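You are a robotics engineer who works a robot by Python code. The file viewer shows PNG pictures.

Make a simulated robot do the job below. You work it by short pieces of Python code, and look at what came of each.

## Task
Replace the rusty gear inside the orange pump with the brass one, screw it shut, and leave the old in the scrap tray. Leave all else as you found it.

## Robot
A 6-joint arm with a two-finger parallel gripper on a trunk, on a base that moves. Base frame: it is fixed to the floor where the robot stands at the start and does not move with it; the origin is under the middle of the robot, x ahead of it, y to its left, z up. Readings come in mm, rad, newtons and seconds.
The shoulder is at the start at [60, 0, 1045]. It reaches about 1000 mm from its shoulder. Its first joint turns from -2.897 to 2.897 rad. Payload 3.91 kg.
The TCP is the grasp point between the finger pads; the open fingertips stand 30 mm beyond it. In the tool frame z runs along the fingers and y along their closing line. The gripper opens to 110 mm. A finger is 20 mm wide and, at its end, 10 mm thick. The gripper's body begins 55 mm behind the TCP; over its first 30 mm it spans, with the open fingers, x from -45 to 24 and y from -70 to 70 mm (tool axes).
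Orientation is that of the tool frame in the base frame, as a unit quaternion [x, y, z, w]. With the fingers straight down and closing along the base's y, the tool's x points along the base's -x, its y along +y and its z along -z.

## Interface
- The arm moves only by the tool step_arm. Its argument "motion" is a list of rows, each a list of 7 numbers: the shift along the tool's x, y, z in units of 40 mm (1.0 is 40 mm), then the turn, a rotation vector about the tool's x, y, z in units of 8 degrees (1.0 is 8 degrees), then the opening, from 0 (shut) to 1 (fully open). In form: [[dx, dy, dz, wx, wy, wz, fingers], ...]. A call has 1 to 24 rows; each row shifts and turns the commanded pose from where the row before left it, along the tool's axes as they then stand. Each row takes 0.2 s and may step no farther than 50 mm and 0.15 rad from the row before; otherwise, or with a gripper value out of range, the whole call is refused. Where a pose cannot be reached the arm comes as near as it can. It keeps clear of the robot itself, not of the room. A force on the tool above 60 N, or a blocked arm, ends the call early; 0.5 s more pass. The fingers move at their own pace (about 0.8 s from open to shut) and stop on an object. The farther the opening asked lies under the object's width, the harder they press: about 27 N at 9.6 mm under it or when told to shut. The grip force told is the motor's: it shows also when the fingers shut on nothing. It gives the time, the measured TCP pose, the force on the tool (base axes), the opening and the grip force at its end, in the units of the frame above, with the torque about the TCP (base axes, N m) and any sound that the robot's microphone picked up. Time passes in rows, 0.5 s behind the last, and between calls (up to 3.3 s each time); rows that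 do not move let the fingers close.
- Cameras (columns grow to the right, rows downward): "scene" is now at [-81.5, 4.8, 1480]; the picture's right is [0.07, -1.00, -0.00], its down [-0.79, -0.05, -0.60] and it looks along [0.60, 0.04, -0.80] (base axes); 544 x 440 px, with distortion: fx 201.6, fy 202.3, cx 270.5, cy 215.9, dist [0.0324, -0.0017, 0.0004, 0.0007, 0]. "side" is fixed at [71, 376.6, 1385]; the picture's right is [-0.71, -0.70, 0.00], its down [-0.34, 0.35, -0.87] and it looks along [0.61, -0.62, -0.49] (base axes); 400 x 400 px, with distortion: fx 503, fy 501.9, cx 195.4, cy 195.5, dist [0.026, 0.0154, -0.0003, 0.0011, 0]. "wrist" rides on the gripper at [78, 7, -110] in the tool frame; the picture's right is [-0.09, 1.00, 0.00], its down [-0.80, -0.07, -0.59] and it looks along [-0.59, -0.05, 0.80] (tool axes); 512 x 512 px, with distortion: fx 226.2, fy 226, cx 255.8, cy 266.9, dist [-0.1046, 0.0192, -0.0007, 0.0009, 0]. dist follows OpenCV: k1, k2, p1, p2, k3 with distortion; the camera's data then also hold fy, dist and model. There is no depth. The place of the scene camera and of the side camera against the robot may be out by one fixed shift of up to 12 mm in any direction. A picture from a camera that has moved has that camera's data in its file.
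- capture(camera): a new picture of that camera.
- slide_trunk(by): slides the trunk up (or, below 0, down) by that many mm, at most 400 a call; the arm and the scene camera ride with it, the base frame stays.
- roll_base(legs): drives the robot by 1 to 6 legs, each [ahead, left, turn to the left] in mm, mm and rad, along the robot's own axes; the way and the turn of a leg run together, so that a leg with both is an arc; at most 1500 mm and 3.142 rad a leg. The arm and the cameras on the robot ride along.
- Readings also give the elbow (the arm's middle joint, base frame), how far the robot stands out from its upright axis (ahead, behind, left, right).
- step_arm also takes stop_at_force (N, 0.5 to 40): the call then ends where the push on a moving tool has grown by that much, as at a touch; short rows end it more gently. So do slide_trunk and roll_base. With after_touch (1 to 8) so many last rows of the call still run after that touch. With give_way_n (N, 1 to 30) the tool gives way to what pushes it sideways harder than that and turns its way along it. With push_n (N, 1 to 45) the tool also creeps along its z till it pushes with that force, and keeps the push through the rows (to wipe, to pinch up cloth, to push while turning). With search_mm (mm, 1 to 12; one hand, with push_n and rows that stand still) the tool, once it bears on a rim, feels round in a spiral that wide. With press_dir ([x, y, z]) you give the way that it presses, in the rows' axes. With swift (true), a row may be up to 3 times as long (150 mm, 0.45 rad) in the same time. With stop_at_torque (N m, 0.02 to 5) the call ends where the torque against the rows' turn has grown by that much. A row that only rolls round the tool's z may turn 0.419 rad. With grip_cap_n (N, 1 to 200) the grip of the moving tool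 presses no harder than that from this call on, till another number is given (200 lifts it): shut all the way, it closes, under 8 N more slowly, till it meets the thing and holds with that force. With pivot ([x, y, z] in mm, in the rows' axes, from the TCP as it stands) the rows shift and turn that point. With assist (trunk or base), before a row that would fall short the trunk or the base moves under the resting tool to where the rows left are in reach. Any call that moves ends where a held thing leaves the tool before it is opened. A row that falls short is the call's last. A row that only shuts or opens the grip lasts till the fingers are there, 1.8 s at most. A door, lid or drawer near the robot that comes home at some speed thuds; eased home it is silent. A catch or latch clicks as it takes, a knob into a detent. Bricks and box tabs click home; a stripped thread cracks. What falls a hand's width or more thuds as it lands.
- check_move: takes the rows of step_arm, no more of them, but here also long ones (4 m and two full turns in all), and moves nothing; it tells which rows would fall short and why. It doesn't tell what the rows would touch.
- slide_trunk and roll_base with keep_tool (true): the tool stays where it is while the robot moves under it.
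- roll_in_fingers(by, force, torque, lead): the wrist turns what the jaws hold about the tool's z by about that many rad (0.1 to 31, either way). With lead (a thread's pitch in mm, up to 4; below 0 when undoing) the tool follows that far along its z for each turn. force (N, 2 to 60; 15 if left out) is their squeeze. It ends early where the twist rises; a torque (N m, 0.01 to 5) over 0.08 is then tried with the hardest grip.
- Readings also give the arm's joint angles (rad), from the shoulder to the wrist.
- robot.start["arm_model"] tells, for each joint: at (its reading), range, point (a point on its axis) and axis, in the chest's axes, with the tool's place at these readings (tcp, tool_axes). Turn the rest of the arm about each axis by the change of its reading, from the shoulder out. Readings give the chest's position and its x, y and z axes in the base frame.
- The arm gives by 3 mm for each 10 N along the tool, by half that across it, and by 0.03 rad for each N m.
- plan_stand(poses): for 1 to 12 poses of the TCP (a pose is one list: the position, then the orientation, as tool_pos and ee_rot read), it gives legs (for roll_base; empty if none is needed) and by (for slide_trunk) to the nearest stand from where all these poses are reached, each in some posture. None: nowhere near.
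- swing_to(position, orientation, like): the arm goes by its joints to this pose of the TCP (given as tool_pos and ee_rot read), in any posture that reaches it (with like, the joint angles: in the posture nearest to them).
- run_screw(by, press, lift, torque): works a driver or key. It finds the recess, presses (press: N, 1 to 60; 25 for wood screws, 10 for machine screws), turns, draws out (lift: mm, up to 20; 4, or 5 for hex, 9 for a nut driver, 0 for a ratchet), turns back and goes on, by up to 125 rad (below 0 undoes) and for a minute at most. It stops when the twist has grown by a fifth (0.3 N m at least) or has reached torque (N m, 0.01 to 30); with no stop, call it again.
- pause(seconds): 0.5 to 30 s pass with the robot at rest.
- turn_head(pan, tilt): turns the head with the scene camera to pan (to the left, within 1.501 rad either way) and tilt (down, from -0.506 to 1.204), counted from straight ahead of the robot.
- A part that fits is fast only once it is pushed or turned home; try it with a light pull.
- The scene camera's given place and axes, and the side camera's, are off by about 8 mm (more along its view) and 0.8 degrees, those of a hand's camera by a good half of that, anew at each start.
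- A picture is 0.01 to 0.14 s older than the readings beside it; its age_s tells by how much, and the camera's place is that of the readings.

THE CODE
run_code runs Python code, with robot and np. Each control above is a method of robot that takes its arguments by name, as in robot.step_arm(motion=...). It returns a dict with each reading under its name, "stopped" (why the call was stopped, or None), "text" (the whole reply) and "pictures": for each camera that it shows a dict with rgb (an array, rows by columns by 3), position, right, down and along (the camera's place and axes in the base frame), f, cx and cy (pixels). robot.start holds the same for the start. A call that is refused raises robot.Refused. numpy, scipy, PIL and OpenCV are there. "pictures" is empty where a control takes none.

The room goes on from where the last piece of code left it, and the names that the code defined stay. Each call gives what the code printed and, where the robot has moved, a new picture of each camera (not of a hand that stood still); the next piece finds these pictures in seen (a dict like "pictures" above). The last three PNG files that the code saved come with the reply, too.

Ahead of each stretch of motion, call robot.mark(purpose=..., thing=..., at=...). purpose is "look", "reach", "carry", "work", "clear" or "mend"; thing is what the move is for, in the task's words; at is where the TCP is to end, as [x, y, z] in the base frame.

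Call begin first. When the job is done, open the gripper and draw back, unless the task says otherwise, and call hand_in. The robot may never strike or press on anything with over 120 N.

Request:
begin()

```text
The code runs in /workdir/runs/start0.
time: 0.0
tool_pos: [394.9, -300.5, 1123.8]
ee_rot: [0.001, 1.0, -0.001, 0.0]
contact_force: [0.5, -0.2, 0.0]
moment: [-0.01, 0.0, -0.01]
finger_gap: 110.1
grasp_force: 0.1
joint angles: [0.585, 0.363, 0.0, 1.45, 0.0, 1.328, -0.585]
elbow: [146.2, -59.0, 1466.4]
trunk travel left (down, up): [-460.0, 80.0]
robot x, y, heading: [1.1, -1.1, -0.002]
stands out: [481.0, 280.0, 280.0, 370.0]
chest position: [1.5, -0.7, 1044.8]
chest axes: [[1.0, 0.0, -0.0005], [0.0, 1.0, 0.0008], [0.0005, -0.0008, 1.0]]
head pan, tilt: [0.068, 0.922]
at 0 s; pictures: scene, wrist, side
```

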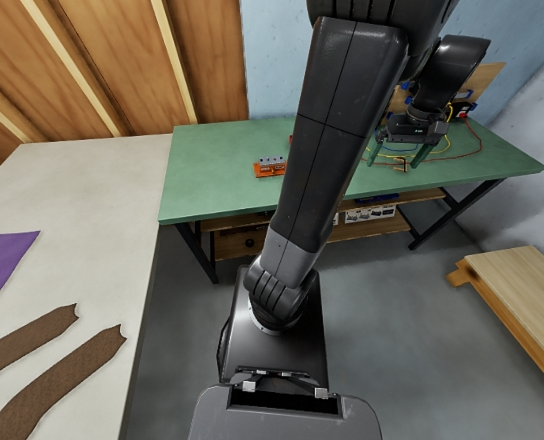

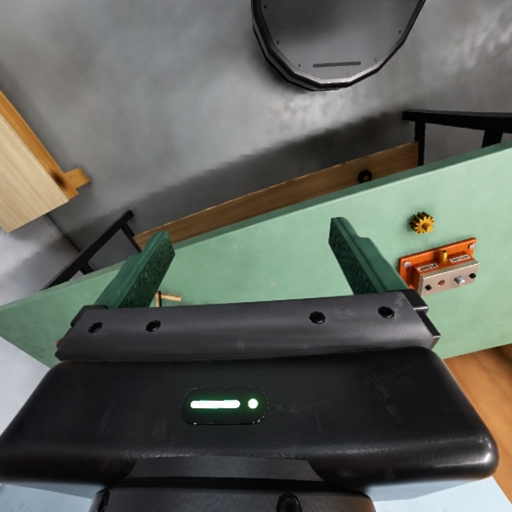

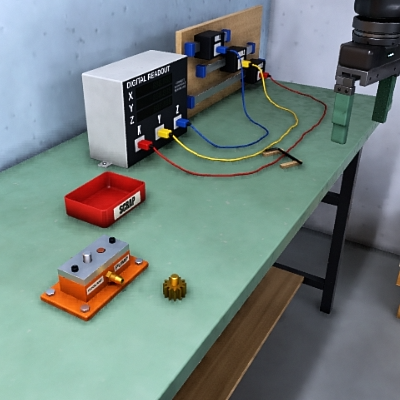

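```python
from PIL import Image
import cv2, json
S=robot.start
print(S.keys())
print(S['arm_model'])
for k,p in S['pictures'].items():
    print(k,{a:b for a,b in p.items() if a!='rgb'})
def crop(p,box,s,name):
    im=Image.fromarray(p['rgb']).crop(box)
    im=im.resize((im.width*s,im.height*s),Image.BICUBIC); im.save(name)
P=S['pictures']
crop(P['side'],(20,160,220,340),5,'a.png')
crop(P['side'],(230,110,330,190),8,'b.png')
crop(P['wrist'],(380,190,500,310),8,'c.png')
```

```text
dict_keys(['stopped', 'text', 'time', 'tool_pos', 'ee_rot', 'contact_force', 'moment', 'finger_gap', 'grasp_force', 'joint angles', 'elbow', 'trunk travel left (down, up)', 'robot x, y, heading', 'stands out', 'chest position', 'chest axes', 'head pan, tilt', 'pictures', 'arm_model'])
{'at': [0.58469, 0.3625, 0.0, 1.45089, 0.0, 1.3282, -0.58469], 'range': [[-2.86234, 2.86234], [-1.46608, 2.05949], [0.0, 0.0], [0.03491, 2.6529], [-2.86234, 2.86234], [-2.00713, 2.00713], [-3.00197, 3.00197]], 'point': [[59.5, 0.7, -179.8], [59.4, 0.8, 0.2], [97.5, -24.3, 120.8], [147.4, -57.2, 420.0], [230.7, -112.3, 343.9], [392.9, -297.8, 285.3], [393.0, -297.9, 215.3]], 'axis': [[0.0005, -0.0008, -1.0], [0.5519, 0.8339, -0.0004], [0.0, 0.0, 0.0], [0.5519, 0.8339, -0.0004], [0.8096, -0.5359, -0.2394], [0.5519, 0.8339, -0.0004], [0.0005, -0.0008, -1.0]], 'slides': [False, False, False, False, False, False, False], 'tcp': [393.0, -298.0, 80.3], 'tool_axes': [[-1.0, 0.0, -0.0005], [0.0, 1.0, -0.0008], [0.0005, -0.0008, -1.0]]}
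scene {'position': array([ -81.5,    4.8, 1480. ]), 'right': array([ 6.770e-02, -9.977e-01, -8.000e-04]), 'down': array([-0.7948, -0.0534, -0.6046]), 'along': array([ 0.6031,  0.0416, -0.7966]), 'f': 201.6, 'cx': 270.5, 'cy': 215.9, 'fy': 202.3, 'dist': array([ 0.0324, -0.0017,  0.0004,  0.0007,  0.    ]), 'model': 'radial', 'age_s': 0.047}
wrist {'position': array([ 316. , -293.6, 1233.7]), 'right': array([0.0876, 0.9961, 0.0018]), 'down': array([ 0.8008, -0.0716,  0.5946]), 'along': array([ 0.5924, -0.0507, -0.8041]), 'f': 226.2, 'cx': 255.8, 'cy': 266.9, 'fy': 226.0, 'dist': array([-0.1046,  0.0192, -0.0007,  0.0009,  0.    ]), 'model': 'radial', 'age_s': 0.018}
side {'position': array([  71. ,  376.6, 1385. ]), 'right': array([-0.7143, -0.6998,  0.    ]), 'down': array([-0.3437,  0.3508, -0.8711]), 'along': array([ 0.6096, -0.6222, -0.4911]), 'f': 503.0, 'cx': 195.4, 'cy': 195.5, 'fy': 501.9, 'dist': array([ 0.026 ,  0.0154, -0.0003,  0.0011,  0.    ]), 'model': 'radial', 'age_s': 0.066}
at 0 s; pictures: a.png, b.png, c.png
```

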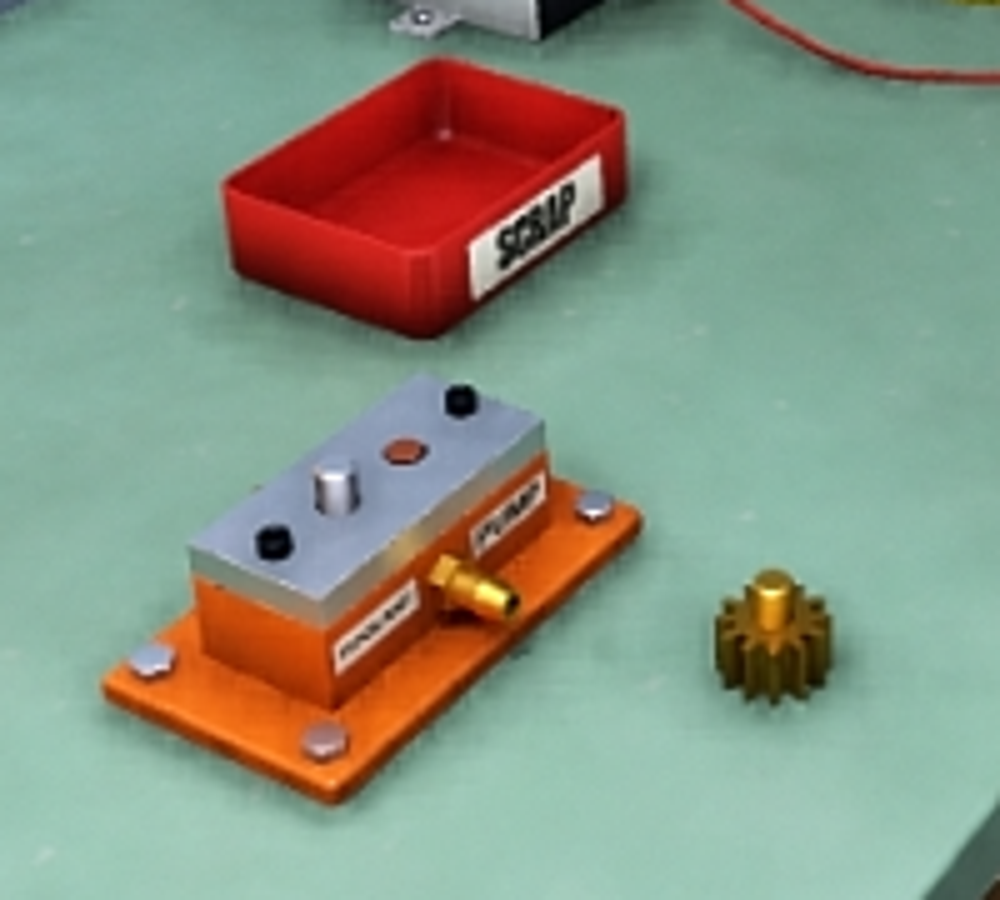

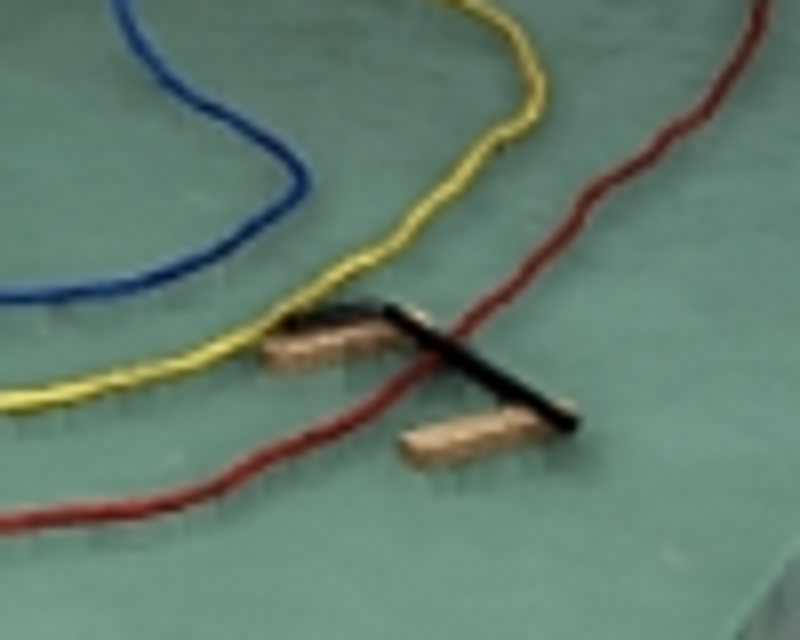

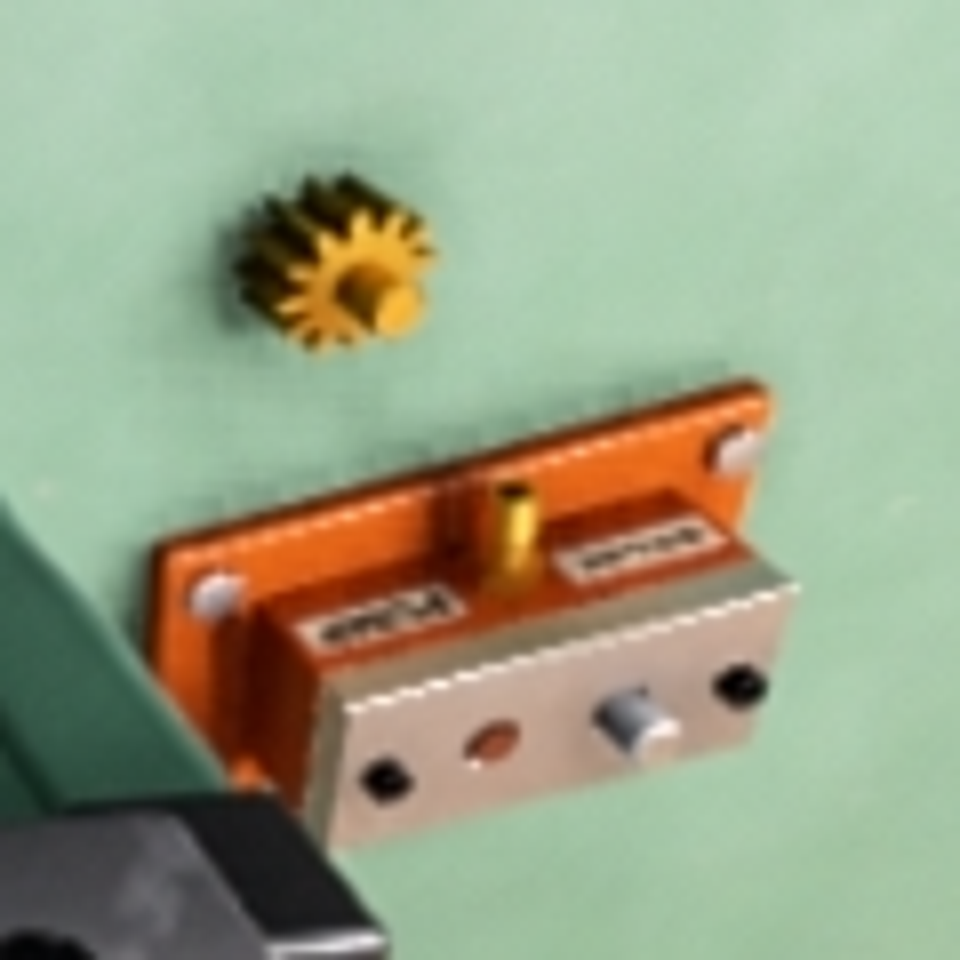

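```python
from scipy.spatial.transform import Rotation as Rot
def K(p): return np.array([[p['f'],0,p['cx']],[0,p.get('fy',p['f']),p['cy']],[0,0,1]])
def Rm(p): return np.array([p['right'],p['down'],p['along']])
def ray(p,uv):
    x=cv2.undistortPointsIter(np.array([[uv]],float),K(p),np.array(p['dist'],float),None,None,(3,50,1e-9))[0,0]
    d=Rm(p).T@np.array([x[0],x[1],1.]); return np.array(p['position'],float),d/np.linalg.norm(d)
def proj(p,X):
    X=np.atleast_2d(np.array(X,float)); c=(X-p['position'])@Rm(p).T
    return cv2.projectPoints(c,np.zeros(3),np.zeros(3),K(p),np.array(p['dist'],float))[0][:,0,:]
def onz(p,uv,z):
    o,d=ray(p,uv); return o+d*(z-o[2])/d[2]
def tri(obs):
    A=np.zeros((3,3));b=np.zeros(3);rs=[ray(p,uv) for p,uv in obs]
    for o,d in rs:
        M=np.eye(3)-np.outer(d,d);A+=M;b+=M@o
    X=np.linalg.solve(A,b)
    return X,[float(np.linalg.norm(np.cross(X-o,d))) for o,d in rs]
np.set_printoptions(precision=2,suppress=True,linewidth=150)
def cu(box,s,x,y): return (box[0]+(x+.5)/s-.5,box[1]+(y+.5)/s-.5)
A=lambda x,y:cu((20,160),5,x,y); C=lambda x,y:cu((380,190),8,x,y); B=lambda x,y:cu((230,110),8,x,y)
for n,a,c in [('gear top',(772,582),(397,312)),('screwL',(274,538),(745,688)),('screwR',(461,396),(386,782)),('rust',(404,450),(493,741)),('shaft',(337,472),(657,735)),('bolt FL',(325,737),(738,450)),('boltFR',(594,503),(213,596)),('lid FL',(325,598),(798,587)),('lid FR',(545,422),(347,710))]:
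    print(n,*tri([(P['side'],A(*a)),(P['wrist'],C(*c))]))
crop(P['scene'],(350,120,470,200),8,'a.png')
crop(P['wrist'],(130,270,210,330),12,'b.png')
crop(P['scene'],(230,120,330,200),10,'c.png')
```

```text
gear top [501.11 -20.72 916.25] [3.4129383577727697, 3.41293835777302]
screwL [593.17  86.52 940.6 ] [4.267470285152849, 4.267470285152638]
screwR [613.99   4.68 939.62] [4.138916380976588, 4.13891638097682]
rust [607.3   31.5  936.08] [4.240979269704776, 4.240979269704837]
shaft [598.28  60.77 947.92] [4.026758985614862, 4.026758985614626]
bolt FL [555.87  99.9  898.2 ] [4.5322949220994495, 4.532294922099409]
boltFR [587.83 -24.08 897.26] [3.8514610996974663, 3.851461099697688]
lid FL [566.27  88.88 936.53] [3.299075912380295, 3.299075912380319]
lid FR [593.02 -10.21 934.27] [2.565234220324959, 2.5652342203250784]
at 0 s; pictures: a.png, b.png, c.png
```

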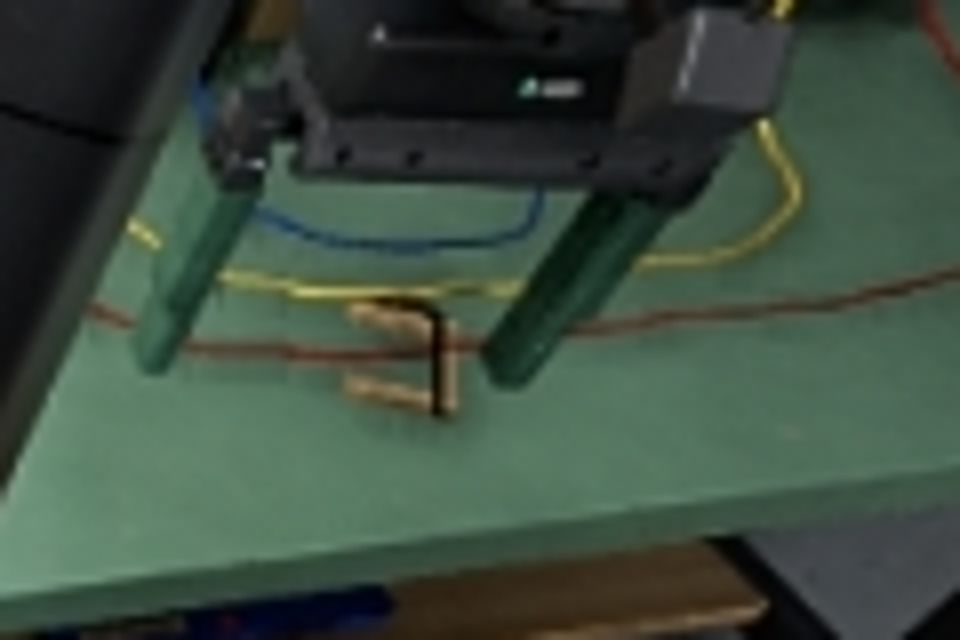

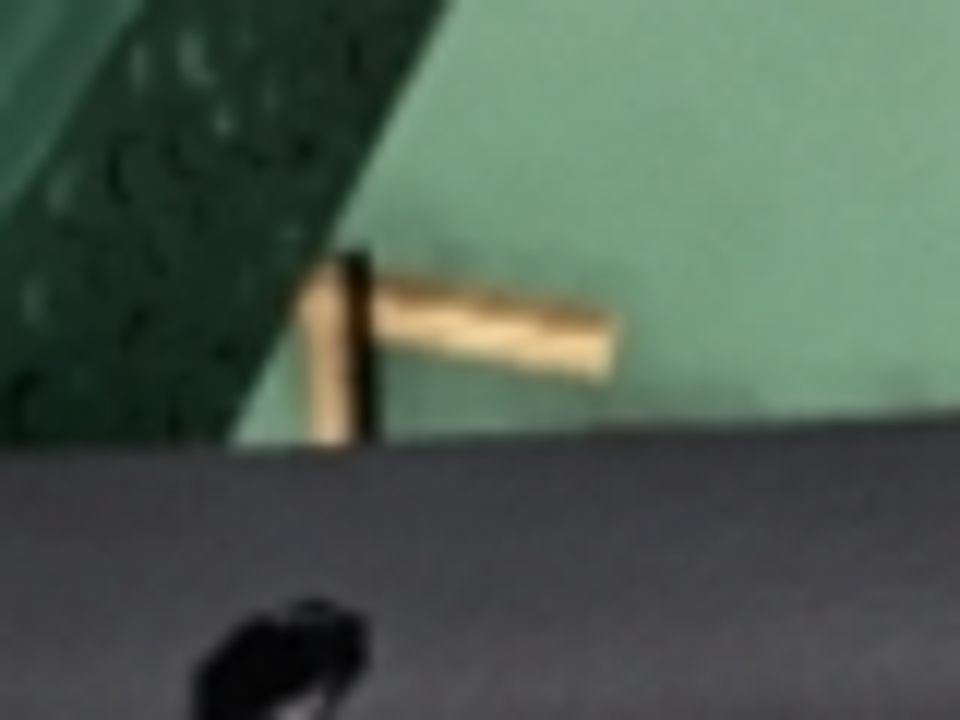

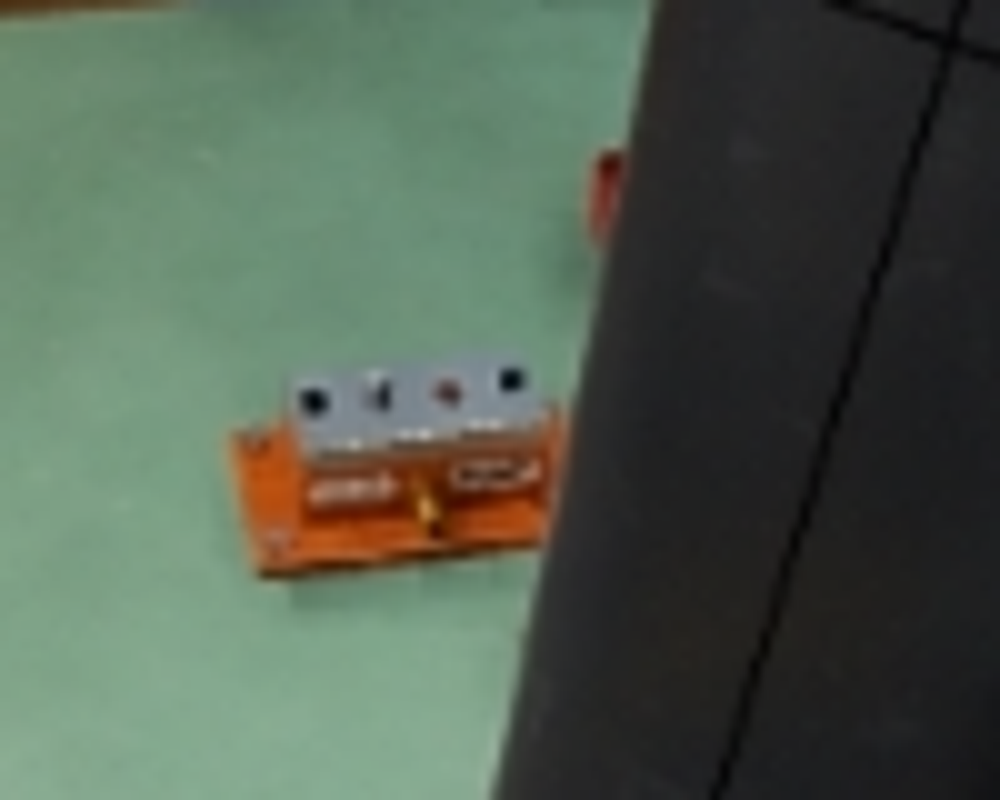

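```python
SA=lambda x,y:cu((350,120),8,x,y); WB=lambda x,y:cu((130,270),12,x,y); SC=lambda x,y:cu((230,120),10,x,y)
print('tip',tri([(P['side'],B(573,424)),(P['scene'],SA(439,413)),(P['wrist'],WB(353,255))]))
print('tip',tri([(P['side'],B(573,424)),(P['wrist'],WB(353,255))]))
print('tip',tri([(P['side'],B(573,424)),(P['scene'],SA(439,413))]))
print('bend',tri([(P['side'],B(388,311)),(P['scene'],SA(439,308))]))
print('short end',tri([(P['side'],B(280,325)),(P['scene'],SA(372,301))]))
print('rib end near',tri([(P['side'],B(405,445)),(P['scene'],SA(345,383)),(P['wrist'],WB(615,355))]))
print('rib end far',tri([(P['side'],B(265,350)),(P['scene'],SA(348,309))]))
for n,a,c,s in [('screwL',(274,538),(745,688),(314,400)),('screwR',(461,396),(386,782),(513,379)),('rust',(404,450),(493,741),(448,393))]:
    print(n,*tri([(P['side'],A(*a)),(P['wrist'],C(*c)),(P['scene'],SC(*s))]))
    print(n,*tri([(P['wrist'],C(*c)),(P['scene'],SC(*s))]))
for uv in [(158,220),(174,126),(543,167),(467,115),(300,203)]: print(uv,onz(P['scene'],uv,885))
for uv in [(225,185),(440,58),(628,108),(420,255)]: print('tray',onz(P['side'],A(*uv),915))
for uv in [(237,272),(425,337),(628,175)]: print('tray',onz(P['side'],A(*uv),885))
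# multi-frame average
def avg(cam,n=8):
    ps=[robot.capture(camera=cam) for i in range(n)]
    ps=[q['pictures'][cam] for q in ps]
    p=dict(ps[0]); p['rgb']=np.clip(np.mean([q['rgb'].astype(float) for q in ps],0)+.5,0,255).astype(np.uint8); p['n']=[float(np.abs(q['rgb'].astype(float)-ps[0]['rgb']).mean()) for q in ps]
    return p
q=avg('side',3);print(q['n'])
crop(q,(240,125,320,185),12,'a.png')
```

```text
tip (array([ 610.85, -510.25,  904.33]), [4.82083806444795, 11.643433169215086, 9.485709400342552])
tip (array([ 616.39, -523.28,  890.55]), [2.7110761190661323, 2.711076119066171])
tip (array([ 610.61, -503.14,  909.15]), [7.403646252453078, 7.403646252452816])
bend (array([ 690.23, -525.3 ,  913.17]), [9.194200393298992, 9.194200393298843])
short end (array([ 707.52, -499.12,  908.18]), [5.767670646721524, 5.767670646721512])
rib end near (array([ 643.18, -476.24,  897.38]), [3.5994657879870173, 10.711875617232721, 8.55624612412387])
rib end far (array([ 702.66, -486.04,  906.05]), [5.753284713671434, 5.75328471367113])
screwL [595.82  88.25 946.23] [1.8536390882331113, 10.563762679486498, 12.379243719467981]
screwL [597.48  89.12 945.94] [11.458184882887975, 11.458184882888007]
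screwR [616.62   6.63 945.18] [1.9608880869354453, 10.414374952185605, 12.33062049254674]
screwR [618.73   7.51 944.6 ] [11.352922186515084, 11.352922186515352]
rust [609.95  33.4  941.73] [1.9164664254802595, 10.584253900199439, 12.460340137004025]
rust [611.85  34.26 941.28] [11.506376636192142, 11.506376636192531]
(158, 220) [323.23 441.   885.  ]
(174, 126) [950.16 607.06 885.  ]
(543, 167) [  707.74 -1104.31   885.  ]
(467, 115) [ 1153.98 -1020.43   885.  ]
(300, 203) [439.29 -74.33 885.  ]
tray [828.31 -42.49 915.  ]
tray [ 857.07 -164.7   915.  ]
tray [ 767.18 -190.23  915.  ]
tray [733.87 -63.11 915.  ]
tray [815.58 -35.11 885.  ]
tray [727.84 -57.58 885.  ]
tray [ 767.07 -188.2   885.  ]
[0.0, 0.8675854166666667, 0.8661979166666667]
at 0 s; pictures: a.png
```

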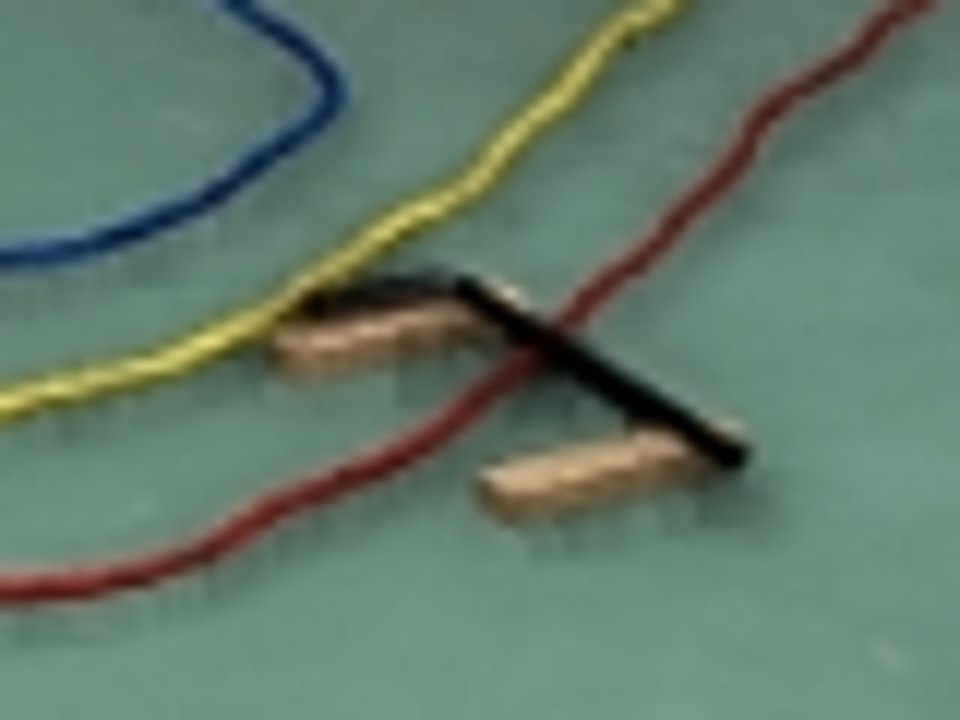

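```python
for uv in [(512,143),(200,235),(0,299)]: print('edge wrist',onz(P['wrist'],uv,885))
for uv in [(153,399),(270,253),(350,155)]: print('edge side',onz(P['side'],uv,885))
for uv in [(448,277),(465,258),(535,246),(543,375)]: print('pallet',onz(P['scene'],uv,0),onz(P['scene'],uv,300))
print('pallet',tri([(P['scene'],(448,276)),(P['wrist'],(90,181))]))
for uv in [(216,283),(412,249)]: print('leg',onz(P['scene'],uv,0))
AM=S['arm_model']; q0=np.array(AM['at']); QR=np.array(AM['range']); JI=[0,1,3,4,5,6]
def fk(q,pts=False):
    R=np.eye(3);t=np.zeros(3);out=[]
    for i in JI:
        a=np.array(AM['axis'][i]);a=a/np.linalg.norm(a);p=np.array(AM['point'][i])
        out.append(R@p+t)
        Ri=Rot.from_rotvec(a*(q[i]-q0[i])).as_matrix()
        t=t+R@(p-Ri@p);R=R@Ri
    T=R@np.array(AM['tcp'])+t;RT=R@np.array(AM['tool_axes']).T
    return (T,RT,out) if pts else (T,RT)
from scipy.optimize import least_squares
def ik(pos,R,chest,seed,Rc=np.eye(3)):
    pos=Rc.T@(np.array(pos)-chest);R=Rc.T@R
    def f(x):
        q=np.zeros(7);q[JI]=x;T,RT=fk(q)
        return np.r_[(T-pos)/200,Rot.from_matrix(RT@R.T).as_rotvec()]
    s=least_squares(f,np.array(seed)[JI],method='lm');q=np.zeros(7);q[JI]=s.x
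    ok=s.cost<1e-6 and np.all(q>=QR[:,0]-1e-6) and np.all(q<=QR[:,1]+1e-6)
    return q,ok
Z=np.array([0,0,1.])
def az(a): a=np.radians(a);return np.array([np.cos(a),np.sin(a),0])
def Rdown(xaz):
    x=az(xaz);z=-Z;return np.c_[x,np.cross(z,x),z]
def Rpick(vaz,g):
    v=az(vaz);g=np.radians(g);z=v*np.cos(g)-Z*np.sin(g);x=-v*np.sin(g)-Z*np.cos(g);return np.c_[x,np.cross(z,x),z]
def Ruse(haz,g):
    h=az(haz);g=np.radians(g);z=h*np.sin(g)-Z*np.cos(g);x=h*np.cos(g)+Z*np.sin(g);return np.c_[x,np.cross(z,x),z]
from scipy.spatial.transform import Slerp
def track(p0,R0,p1,R1,chest,q,n=12):
    sl=Slerp([0,1],Rot.from_matrix([R0,R1]));allok=True
    for s in np.linspace(0,1,n)[1:]:
        q,ok=ik(p0+(p1-p0)*s,sl(s).as_matrix(),chest,q);allok&=ok
    return q,allok
ch=np.array([80,-280,1045.])
p0=ch+fk(q0)[0];R0=fk(q0)[1]
p1=np.array([650,-545,920.]);R1=Rpick(68,60)
q,ok=track(p0,R0,p1,R1,ch,q0);print('pick',q,ok)
tipT=np.array([-20.5,-41,38.5])
for h in [-110,-90,-70,-50,-30,-10,10]:
    R2=Ruse(h,60);p2=np.array([595,86,940])-R2@tipT
    q,ok=track(p1,R1,p2,R2,ch,q);print(h,q,ok);p1,R1=p2,R2
crop(P['side'],(300,0,400,160),6,'a.png')
crop(P['scene'],(320,180,420,240),9,'b.png')
```

```text
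edge wrist [375.97  89.26 885.  ]
edge wrist [ 495.06 -406.72  885.  ]
edge wrist [ 616.02 -958.17  885.  ]
edge side [385.98 126.41 885.  ]
edge side [ 464.1  -203.72  885.  ]
edge side [ 567.97 -650.13  885.  ]
pallet [  567.62 -1253.64     0.  ] [ 436.04 -998.55  300.  ]
pallet [  733.34 -1449.4      0.  ] [  568.17 -1154.63   300.  ]
pallet [  883.   -2028.13     0.  ] [  687.5  -1616.05   300.  ]
pallet [   40.22 -1498.56     0.  ] [   15.55 -1193.83   300.  ]
pallet (array([  524.99, -1158.88,   113.48]), [1.1563388165870094, 1.1563388165873187])
leg [398.32 439.26   0.  ]
leg [  782.49 -1079.58     0.  ]
pick [ 0.56  0.93  0.    1.14  0.55  1.23 -1.97] True
-110 [-0.95  1.32  0.    0.51 -0.33  2.31 -0.37] False
-90 [-1.02  1.19  0.    0.82 -0.53  2.04 -0.56] False
-70 [-1.07  1.07  0.    1.13 -0.72  1.74 -0.66] False
-50 [-1.1   0.95  0.    1.42 -0.93  1.45 -0.7 ] True
-30 [-1.07  0.84  0.    1.69 -1.24  1.16 -0.67] True
-10 [-0.94  0.76  0.    1.9  -1.71  0.9  -0.56] True
10 [-0.71  0.7   0.    2.   -2.37  0.69 -0.35] True
at 0 s; pictures: a.png, b.png
```

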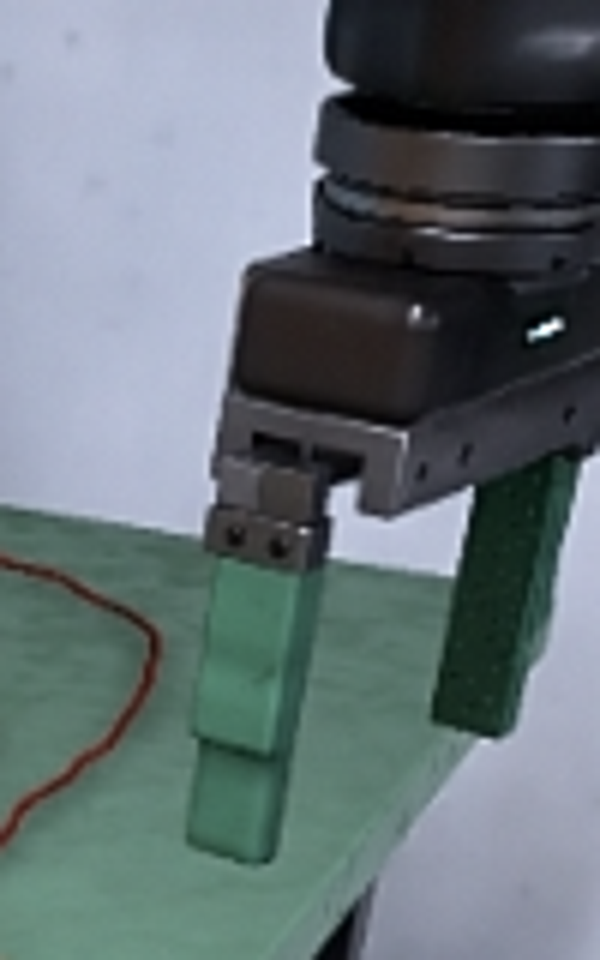

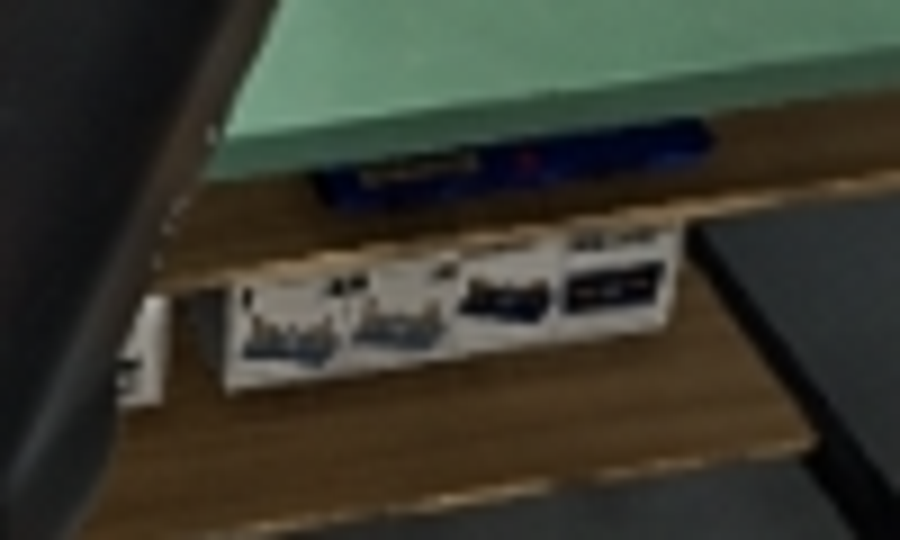

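```python
robot.mark(purpose="reach",thing="hex key",at=[650,-545,920])
r=robot.roll_base(legs=[[100,-280,0]])
print(r['text'])
W={}
W['w0']=P['wrist']
W['w1']=avg('wrist',4); sc1=avg('scene',2)
print(proj(W['w1'],[[615,-520,892],[695,-548,892]]))
c=proj(W['w1'],[655,-520,892])[0].astype(int)
box=(c[0]-45,c[1]-45,c[0]+45,c[1]+45);print(box)
crop(W['w1'],box,11,'a.png')
```

```text
time: 2.3
tool_pos: [491.5, -579.0, 1124.5]
ee_rot: [0.001, 1.0, 0.0, -0.001]
contact_force: [0.1, -0.1, 0.0]
moment: [-0.02, 0.02, -0.03]
finger_gap: 110.1
grasp_force: 0.1
joint angles: [0.585, 0.363, 0.0, 1.449, 0.0, 1.33, -0.585]
elbow: [249.1, -336.1, 1464.6]
trunk travel left (down, up): [-460.0, 80.0]
robot x, y, heading: [98.6, -277.8, -0.002]
stands out: [482.0, 280.0, 280.0, 370.0]
chest position: [99.0, -279.2, 1044.0]
chest axes: [[1.0, 0.0, -0.0006], [0.0, 1.0, 0.0009], [0.0006, -0.0009, 1.0]]
head pan, tilt: [0.068, 0.922]
[[295.15 240.44]
 [280.2  277.28]]
(np.int64(249), np.int64(214), np.int64(339), np.int64(304))
at 2 s; pictures: scene, wrist, side, a.png
```

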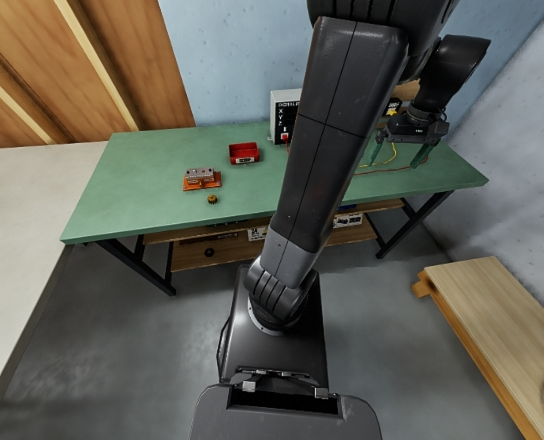

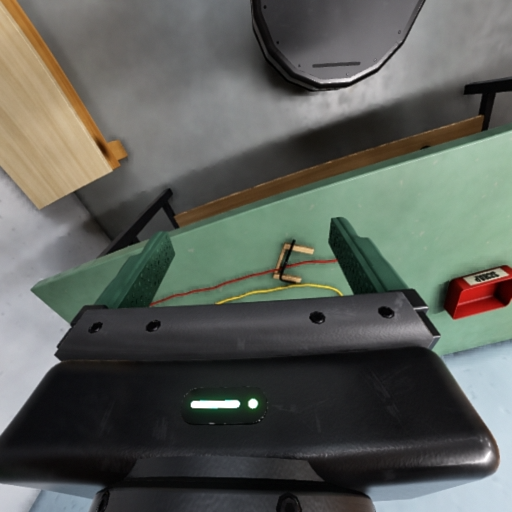

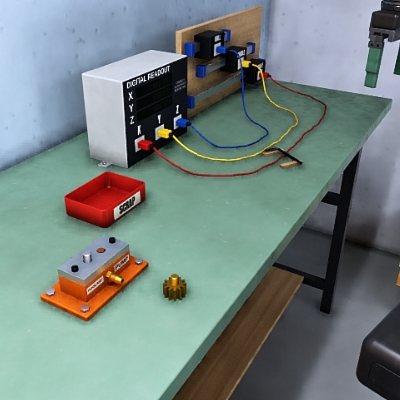

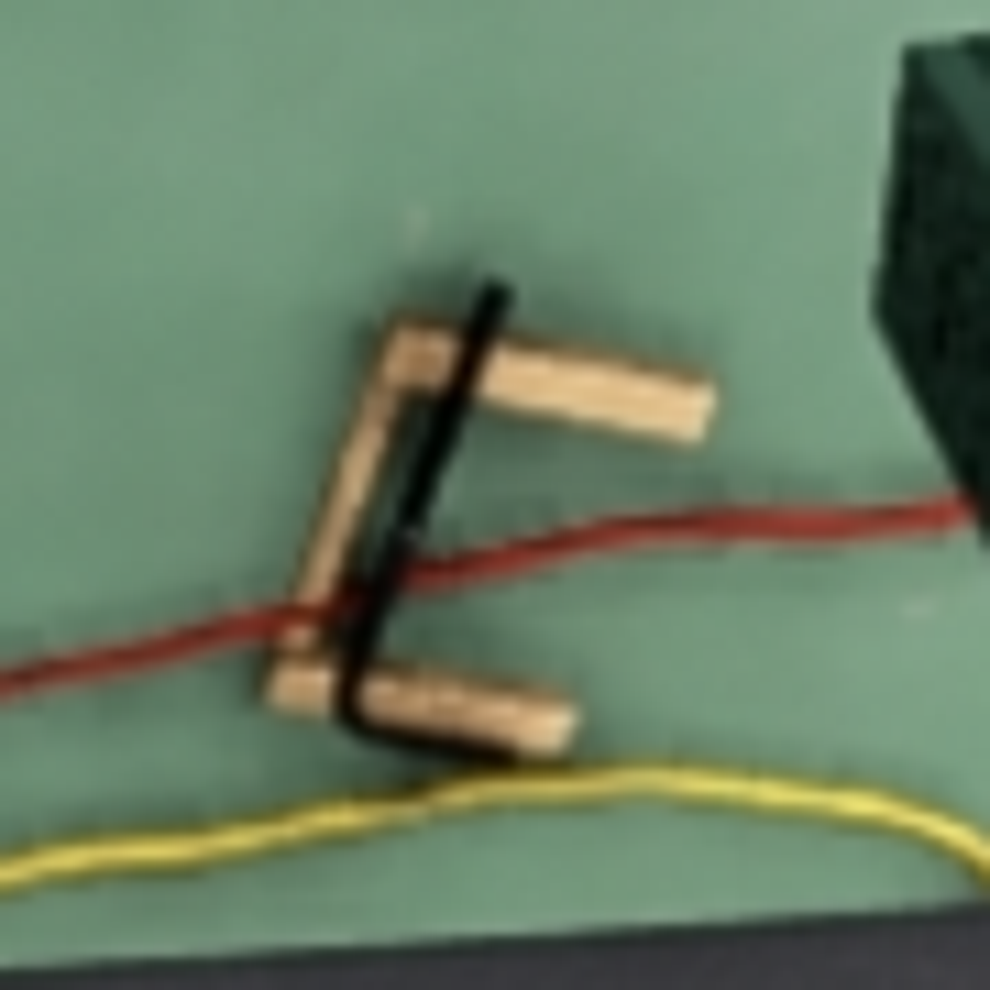

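```python
D=lambda x,y:cu((249,214),11,x,y)
E=lambda x,y:cu((240,125),12,x,y)
print('tip',tri([(W['w1'],D(500,283)),(P['wrist'],WB(353,255))]),tri([(W['w1'],D(500,283)),(P['side'],E(740,458))]))
print('bend',tri([(W['w1'],D(342,724)),(P['side'],E(455,280))]))
print('short',tri([(W['w1'],D(515,758)),(P['side'],E(305,305))]))
print('rib near end',tri([(W['w1'],D(710,420)),(P['side'],E(490,488))]),tri([(W['w1'],D(710,420)),(P['wrist'],WB(615,360))]))
print('rib far end',tri([(W['w1'],D(572,738)),(P['side'],E(280,342))]))
for z in [890,895]:
    a,b,c=[onz(W['w1'],D(*x),z) for x in [(500,283),(342,724),(515,758)]]
    print(a,b,c,np.linalg.norm(a-b),np.linalg.norm(c-b),np.degrees(np.arctan2(*(a-b)[1::-1])),np.degrees(np.arctan2(*(c-b)[1::-1])))
crop(W['w1'],(80,200,200,320),8,'a.png');crop(W['w1'],(310,200,430,320),8,'b.png')
def pose(r): return np.array(r['tool_pos'],float),Rot.from_quat(r['ee_rot']).as_matrix()
p,R=pose(r);print(r['tool_pos'],r['ee_rot'])
for sy in (-1,1):
  for x,y,z in [(10,55,30),(-10,55,30),(10,65,30)]:
    print(x,y*sy,z,proj(W['w1'],p+R@np.array([x,y*sy,z])))
print(R.T@(W['w1']['position']-p),'\n',np.array2string(Rm(W['w1'])@R,precision=4))
```

```text
tip (array([ 612.42, -522.06,  891.52]), [0.3180250028090148, 0.31802500280904494]) (array([ 615.28, -521.28,  891.72]), [2.324015321158166, 2.3240153211580137])
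bend (array([ 701.91, -548.86,  892.61]), [1.7799718068979236, 1.779971806897935])
short (array([ 714.31, -517.53,  892.46]), [2.829652353226495, 2.8296523532265665])
rib near end (array([ 646.45, -485.51,  887.49]), [1.9493712682707287, 1.9493712682707118]) (array([ 645.38, -485.72,  886.03]), [0.22120982426755423, 0.22120982426729413])
rib far end (array([ 712.51, -506.88,  889.1 ]), [2.1399158251460006, 2.139915825146232])
[ 613.66 -521.72  890.  ] [ 701.81 -549.08  890.  ] [ 712.75 -517.9   890.  ] 92.29657214672027 33.036558282237614 162.76164549667402 70.66101554069287
[ 610.77 -522.45  895.  ] [ 697.63 -549.4   895.  ] [ 708.42 -518.68  895.  ] 90.95466211260099 32.556236120530116 162.761645496674 70.66101554069276
[491.5, -579.0, 1124.5] [0.001, 1.0, 0.0, -0.001]
10 -55 30 [[174.48 231.3 ]]
-10 -55 30 [[182.21 255.15]]
10 -65 30 [[160.93 232.59]]
10 55 30 [[334.82 218.36]]
-10 55 30 [[331.74 243.92]]
10 65 30 [[349.48 217.39]]
[  76.93    7.25 -109.25] 
 [[-0.0865  0.9963 -0.0026]
 [-0.8009 -0.0711 -0.5946]
 [-0.5926 -0.0493  0.8041]]
at 2 s; pictures: a.png, b.png
```

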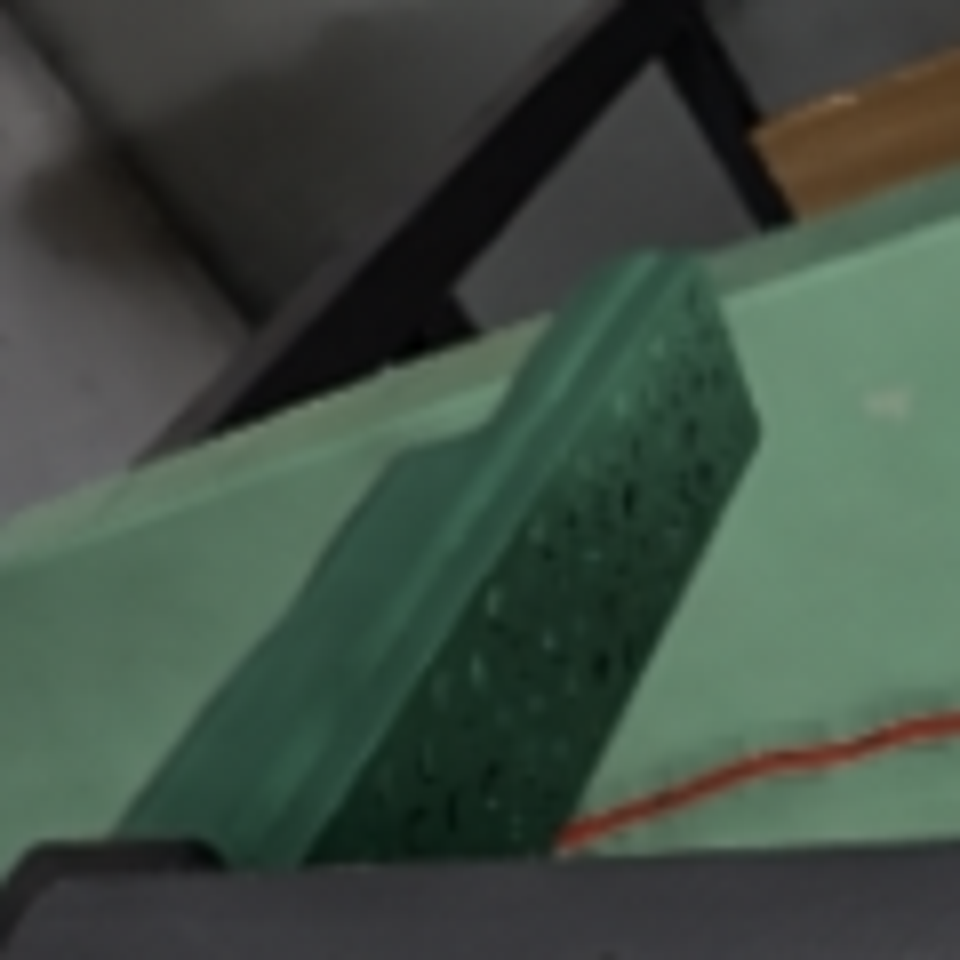

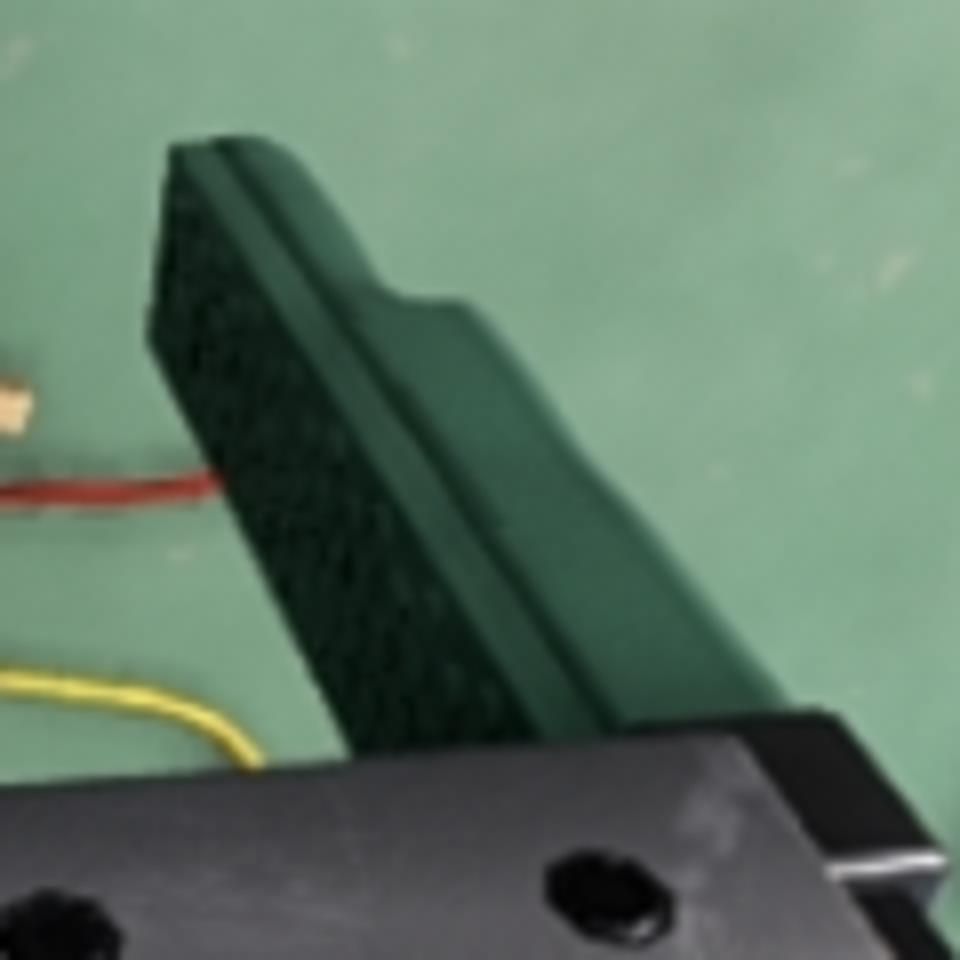

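```python
print(W['w1']['position']-W['w0']['position'],sc1['position']-P['scene']['position'])
for i in range(3):
    c=robot.capture(camera='wrist');print({k:v for k,v in c.items() if k not in('pictures',)}, c['pictures']['wrist']['position'],np.array2string(Rm(c['pictures']['wrist']),precision=5))
print(np.array2string(Rm(W['w0']),precision=5))
print(np.array2string(Rm(P['scene']),precision=5));print(np.array2string(Rm(sc1),precision=5))
```

```text
[  98.8 -278.     0.2] [  98.4 -278.4    0. ]
{'stopped': None, 'text': 'taken', 'taken': ''} [ 414.8 -571.6 1233.9] [[ 0.0885  0.9961  0.0024]
 [ 0.8019 -0.0727  0.593 ]
 [ 0.5909 -0.0505 -0.8053]]
{'stopped': None, 'text': 'taken', 'taken': ''} [ 414.8 -571.6 1233.9] [[ 0.0885  0.9961  0.0024]
 [ 0.8019 -0.0727  0.593 ]
 [ 0.5909 -0.0505 -0.8053]]
{'stopped': None, 'text': 'taken', 'taken': ''} [ 414.8 -571.6 1233.9] [[ 0.0885  0.9961  0.0024]
 [ 0.8019 -0.0727  0.593 ]
 [ 0.5909 -0.0505 -0.8053]]
[[ 0.0876  0.9961  0.0018]
 [ 0.8008 -0.0716  0.5946]
 [ 0.5924 -0.0507 -0.8041]]
[[ 0.0677 -0.9977 -0.0008]
 [-0.7948 -0.0534 -0.6046]
 [ 0.6031  0.0416 -0.7966]]
[[ 0.0677 -0.9977 -0.001 ]
 [-0.7948 -0.0533 -0.6045]
 [ 0.6031  0.0417 -0.7966]]
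at 2 s; pictures: none, as the robot has not moved
```

```python
CMD=[np.array([492.5,-578.7,1124.2]),Rdown(180)]
LOG=[]
def rows_from(poses,grips,start=None):
    p,R=start or CMD;rows=[]
    for (pn,Rn),g in zip(poses,grips):
        d=R.T@(pn-p)/40;w=Rot.from_matrix(R.T@Rn).as_rotvec()/np.radians(8)
        rows.append([*map(float,d),*map(float,w),float(np.clip(g,0,1))]);p,R=pn,Rn
    return rows
def ease(n):
    t=(np.arange(n)+.5)/n;v=np.minimum(1,np.minimum(t,1-t)/.25);s=np.cumsum(v);return s/s[-1]
GR=[1.0]
def path(p1,R1=None,via=(),vmax=42,wmax=0.135,n=None,rs=(0,1),start=None):
    p0,R0=start or CMD;p1=np.array(p1,float);R1=R0 if R1 is None else R1
    cp=np.array([p0,*via,p1],float)
    from math import comb
    m=len(cp)-1;tt=np.linspace(0,1,401)
    pts=sum(comb(m,i)*((1-tt)**(m-i)*tt**i)[:,None]*cp[i] for i in range(m+1))
    L=np.r_[0,np.cumsum(np.linalg.norm(np.diff(pts,axis=0),axis=1))];tot=L[-1];L=L/tot if tot>1e-9 else tt
    sl=Slerp([0,1],Rot.from_matrix([R0,R1]));ang=Rot.from_matrix(R0.T@R1).magnitude()
    if n is None: n=max(2,int(np.ceil(max(tot/vmax,ang/wmax/(rs[1]-rs[0]))/.75)))
    return [(np.array([np.interp(s,L,pts[:,k]) for k in range(3)]),sl(float(np.clip((s-rs[0])/(rs[1]-rs[0]),0,1))).as_matrix()) for s in ease(n)]
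def show(r):
    p,R=pose(r)
    print('t',r['time'],'pos',p,'err',p-CMD[0],'rot err(deg)',np.degrees(Rot.from_matrix(R@CMD[1].T).as_rotvec()),'F',r['contact_force'],'M',r['moment'],'gap',r['finger_gap'],'grip',r['grasp_force'],'q',r['joint angles'],'chest z',r['chest position'][2],'stopped',r['stopped'])
    ex={k:v for k,v in r.items() if k not in S}
    if ex: print(ex)
def run(poses,g=None,grips=None,**kw):
    global r
    if g is not None: GR[0]=g
    if grips is None: grips=[GR[0]]*len(poses)
    GR[0]=grips[-1]
    for i in range(0,len(poses),24):
        ps=poses[i:i+24]
        r=robot.step_arm(motion=rows_from(ps,grips[i:i+24]),**kw)
        CMD[0],CMD[1]=ps[-1][0].copy(),ps[-1][1].copy()
        show(r);LOG.append((r,CMD[0].copy(),CMD[1].copy()))
        if r['stopped']:
            CMD[0],CMD[1]=pose(r);break
    return r
def chk(poses):
    c=robot.check_move(motion=rows_from(poses,[GR[0]]*len(poses))[:24]);print(len(poses),c['text'])
def snap(name,n=4):
    W[name]=avg('wrist',n);W[name]['r']=r;W[name]['cmd']=(CMD[0].copy(),CMD[1].copy());return W[name]
def zoom(p,X,half=45,s=11,name='a.png',gam=1):
    c=proj(p,X)[0].astype(int);box=tuple(int(v) for v in (c[0]-half,c[1]-half,c[0]+half,c[1]+half))
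    q=dict(p);q['rgb']=(255*(p['rgb']/255.)**gam).astype(np.uint8)
    crop(q,box,s,name);print(name,box[:2],s)
Rk=Rpick(72.5,60);gT=np.array([5.5,0,23.4])
pk=np.array([656,-535.5,892])-Rk@gT
ps=path(pk+Z*40,Rk,via=[pk+Z*130]);chk(ps)
robot.mark(purpose="reach",thing="hex key",at=list(map(float,pk)))
run(ps,1.0)
snap('k1');zoom(W['k1'],[660,-528,890],80,6)
```

```text
14 every row is in reach
t 6.1 pos [ 653.  -540.9  954.6] err [-0.91  1.22 -0.41] rot err(deg) [0.22 0.26 0.07] F [0.1, 0.1, 0.3] M [-0.01, 0.01, -0.02] gap 110.1 grip 0.1 q [0.564, 0.862, 0.0, 1.154, 0.524, 1.314, -2.012] chest z 1043.8 stopped None
{"joints allow a turn about the tool's z of": [4.887, -0.873]}
a.png (169, 114) 6
at 6 s; pictures: scene, wrist, side, a.png
```

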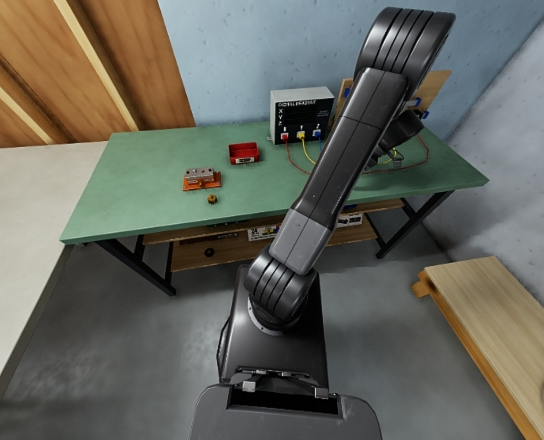

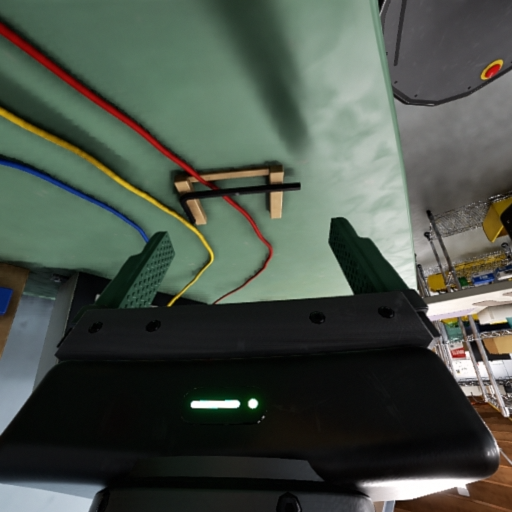

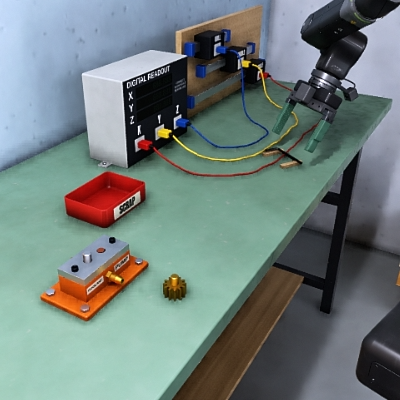

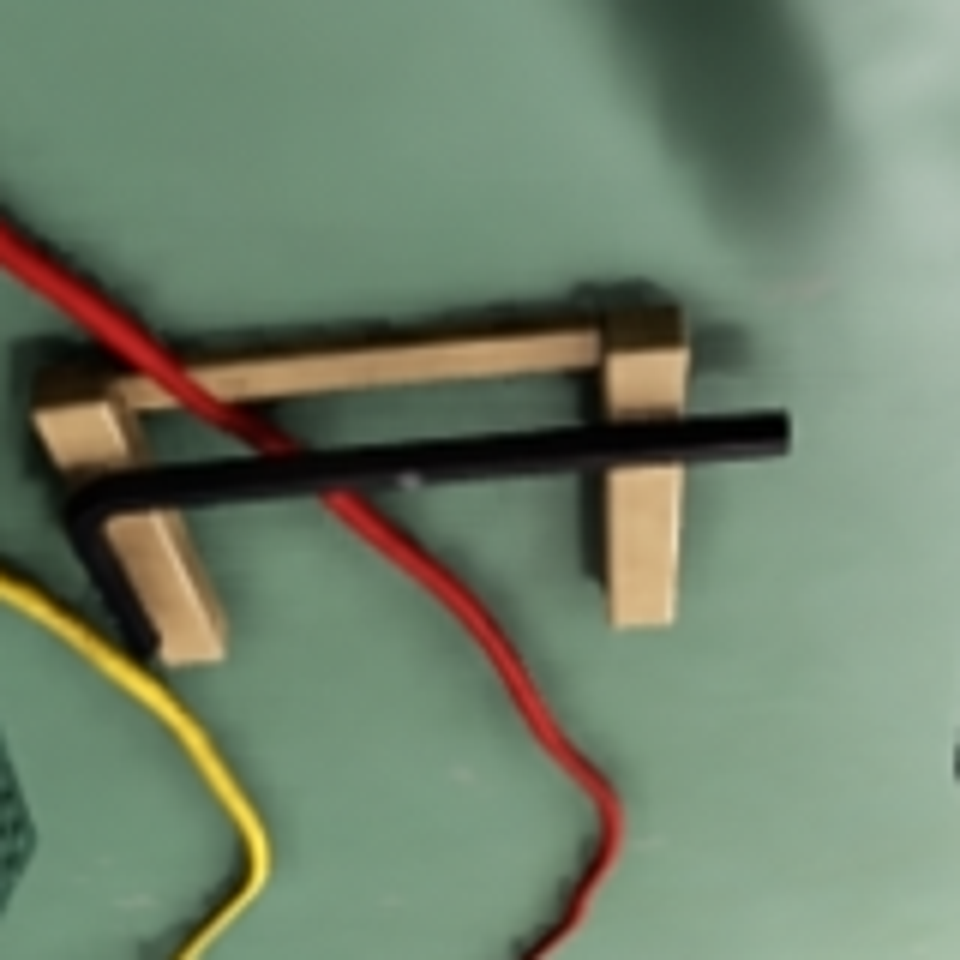

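```python
def gcrop(p,box,s,name,gam=1):
    q=dict(p);q['rgb']=(255*(p['rgb']/255.)**gam).astype(np.uint8);crop(q,box,s,name)
gcrop(W['k1'],(150,165,230,265),11,'a.png',.6)
gcrop(W['k1'],(260,155,350,255),11,'b.png',.6)
sd1=avg('side',3)
gcrop(sd1,(255,95,335,175),12,'c.png',.8)
```

```text
at 6 s; pictures: a.png, b.png, c.png
```

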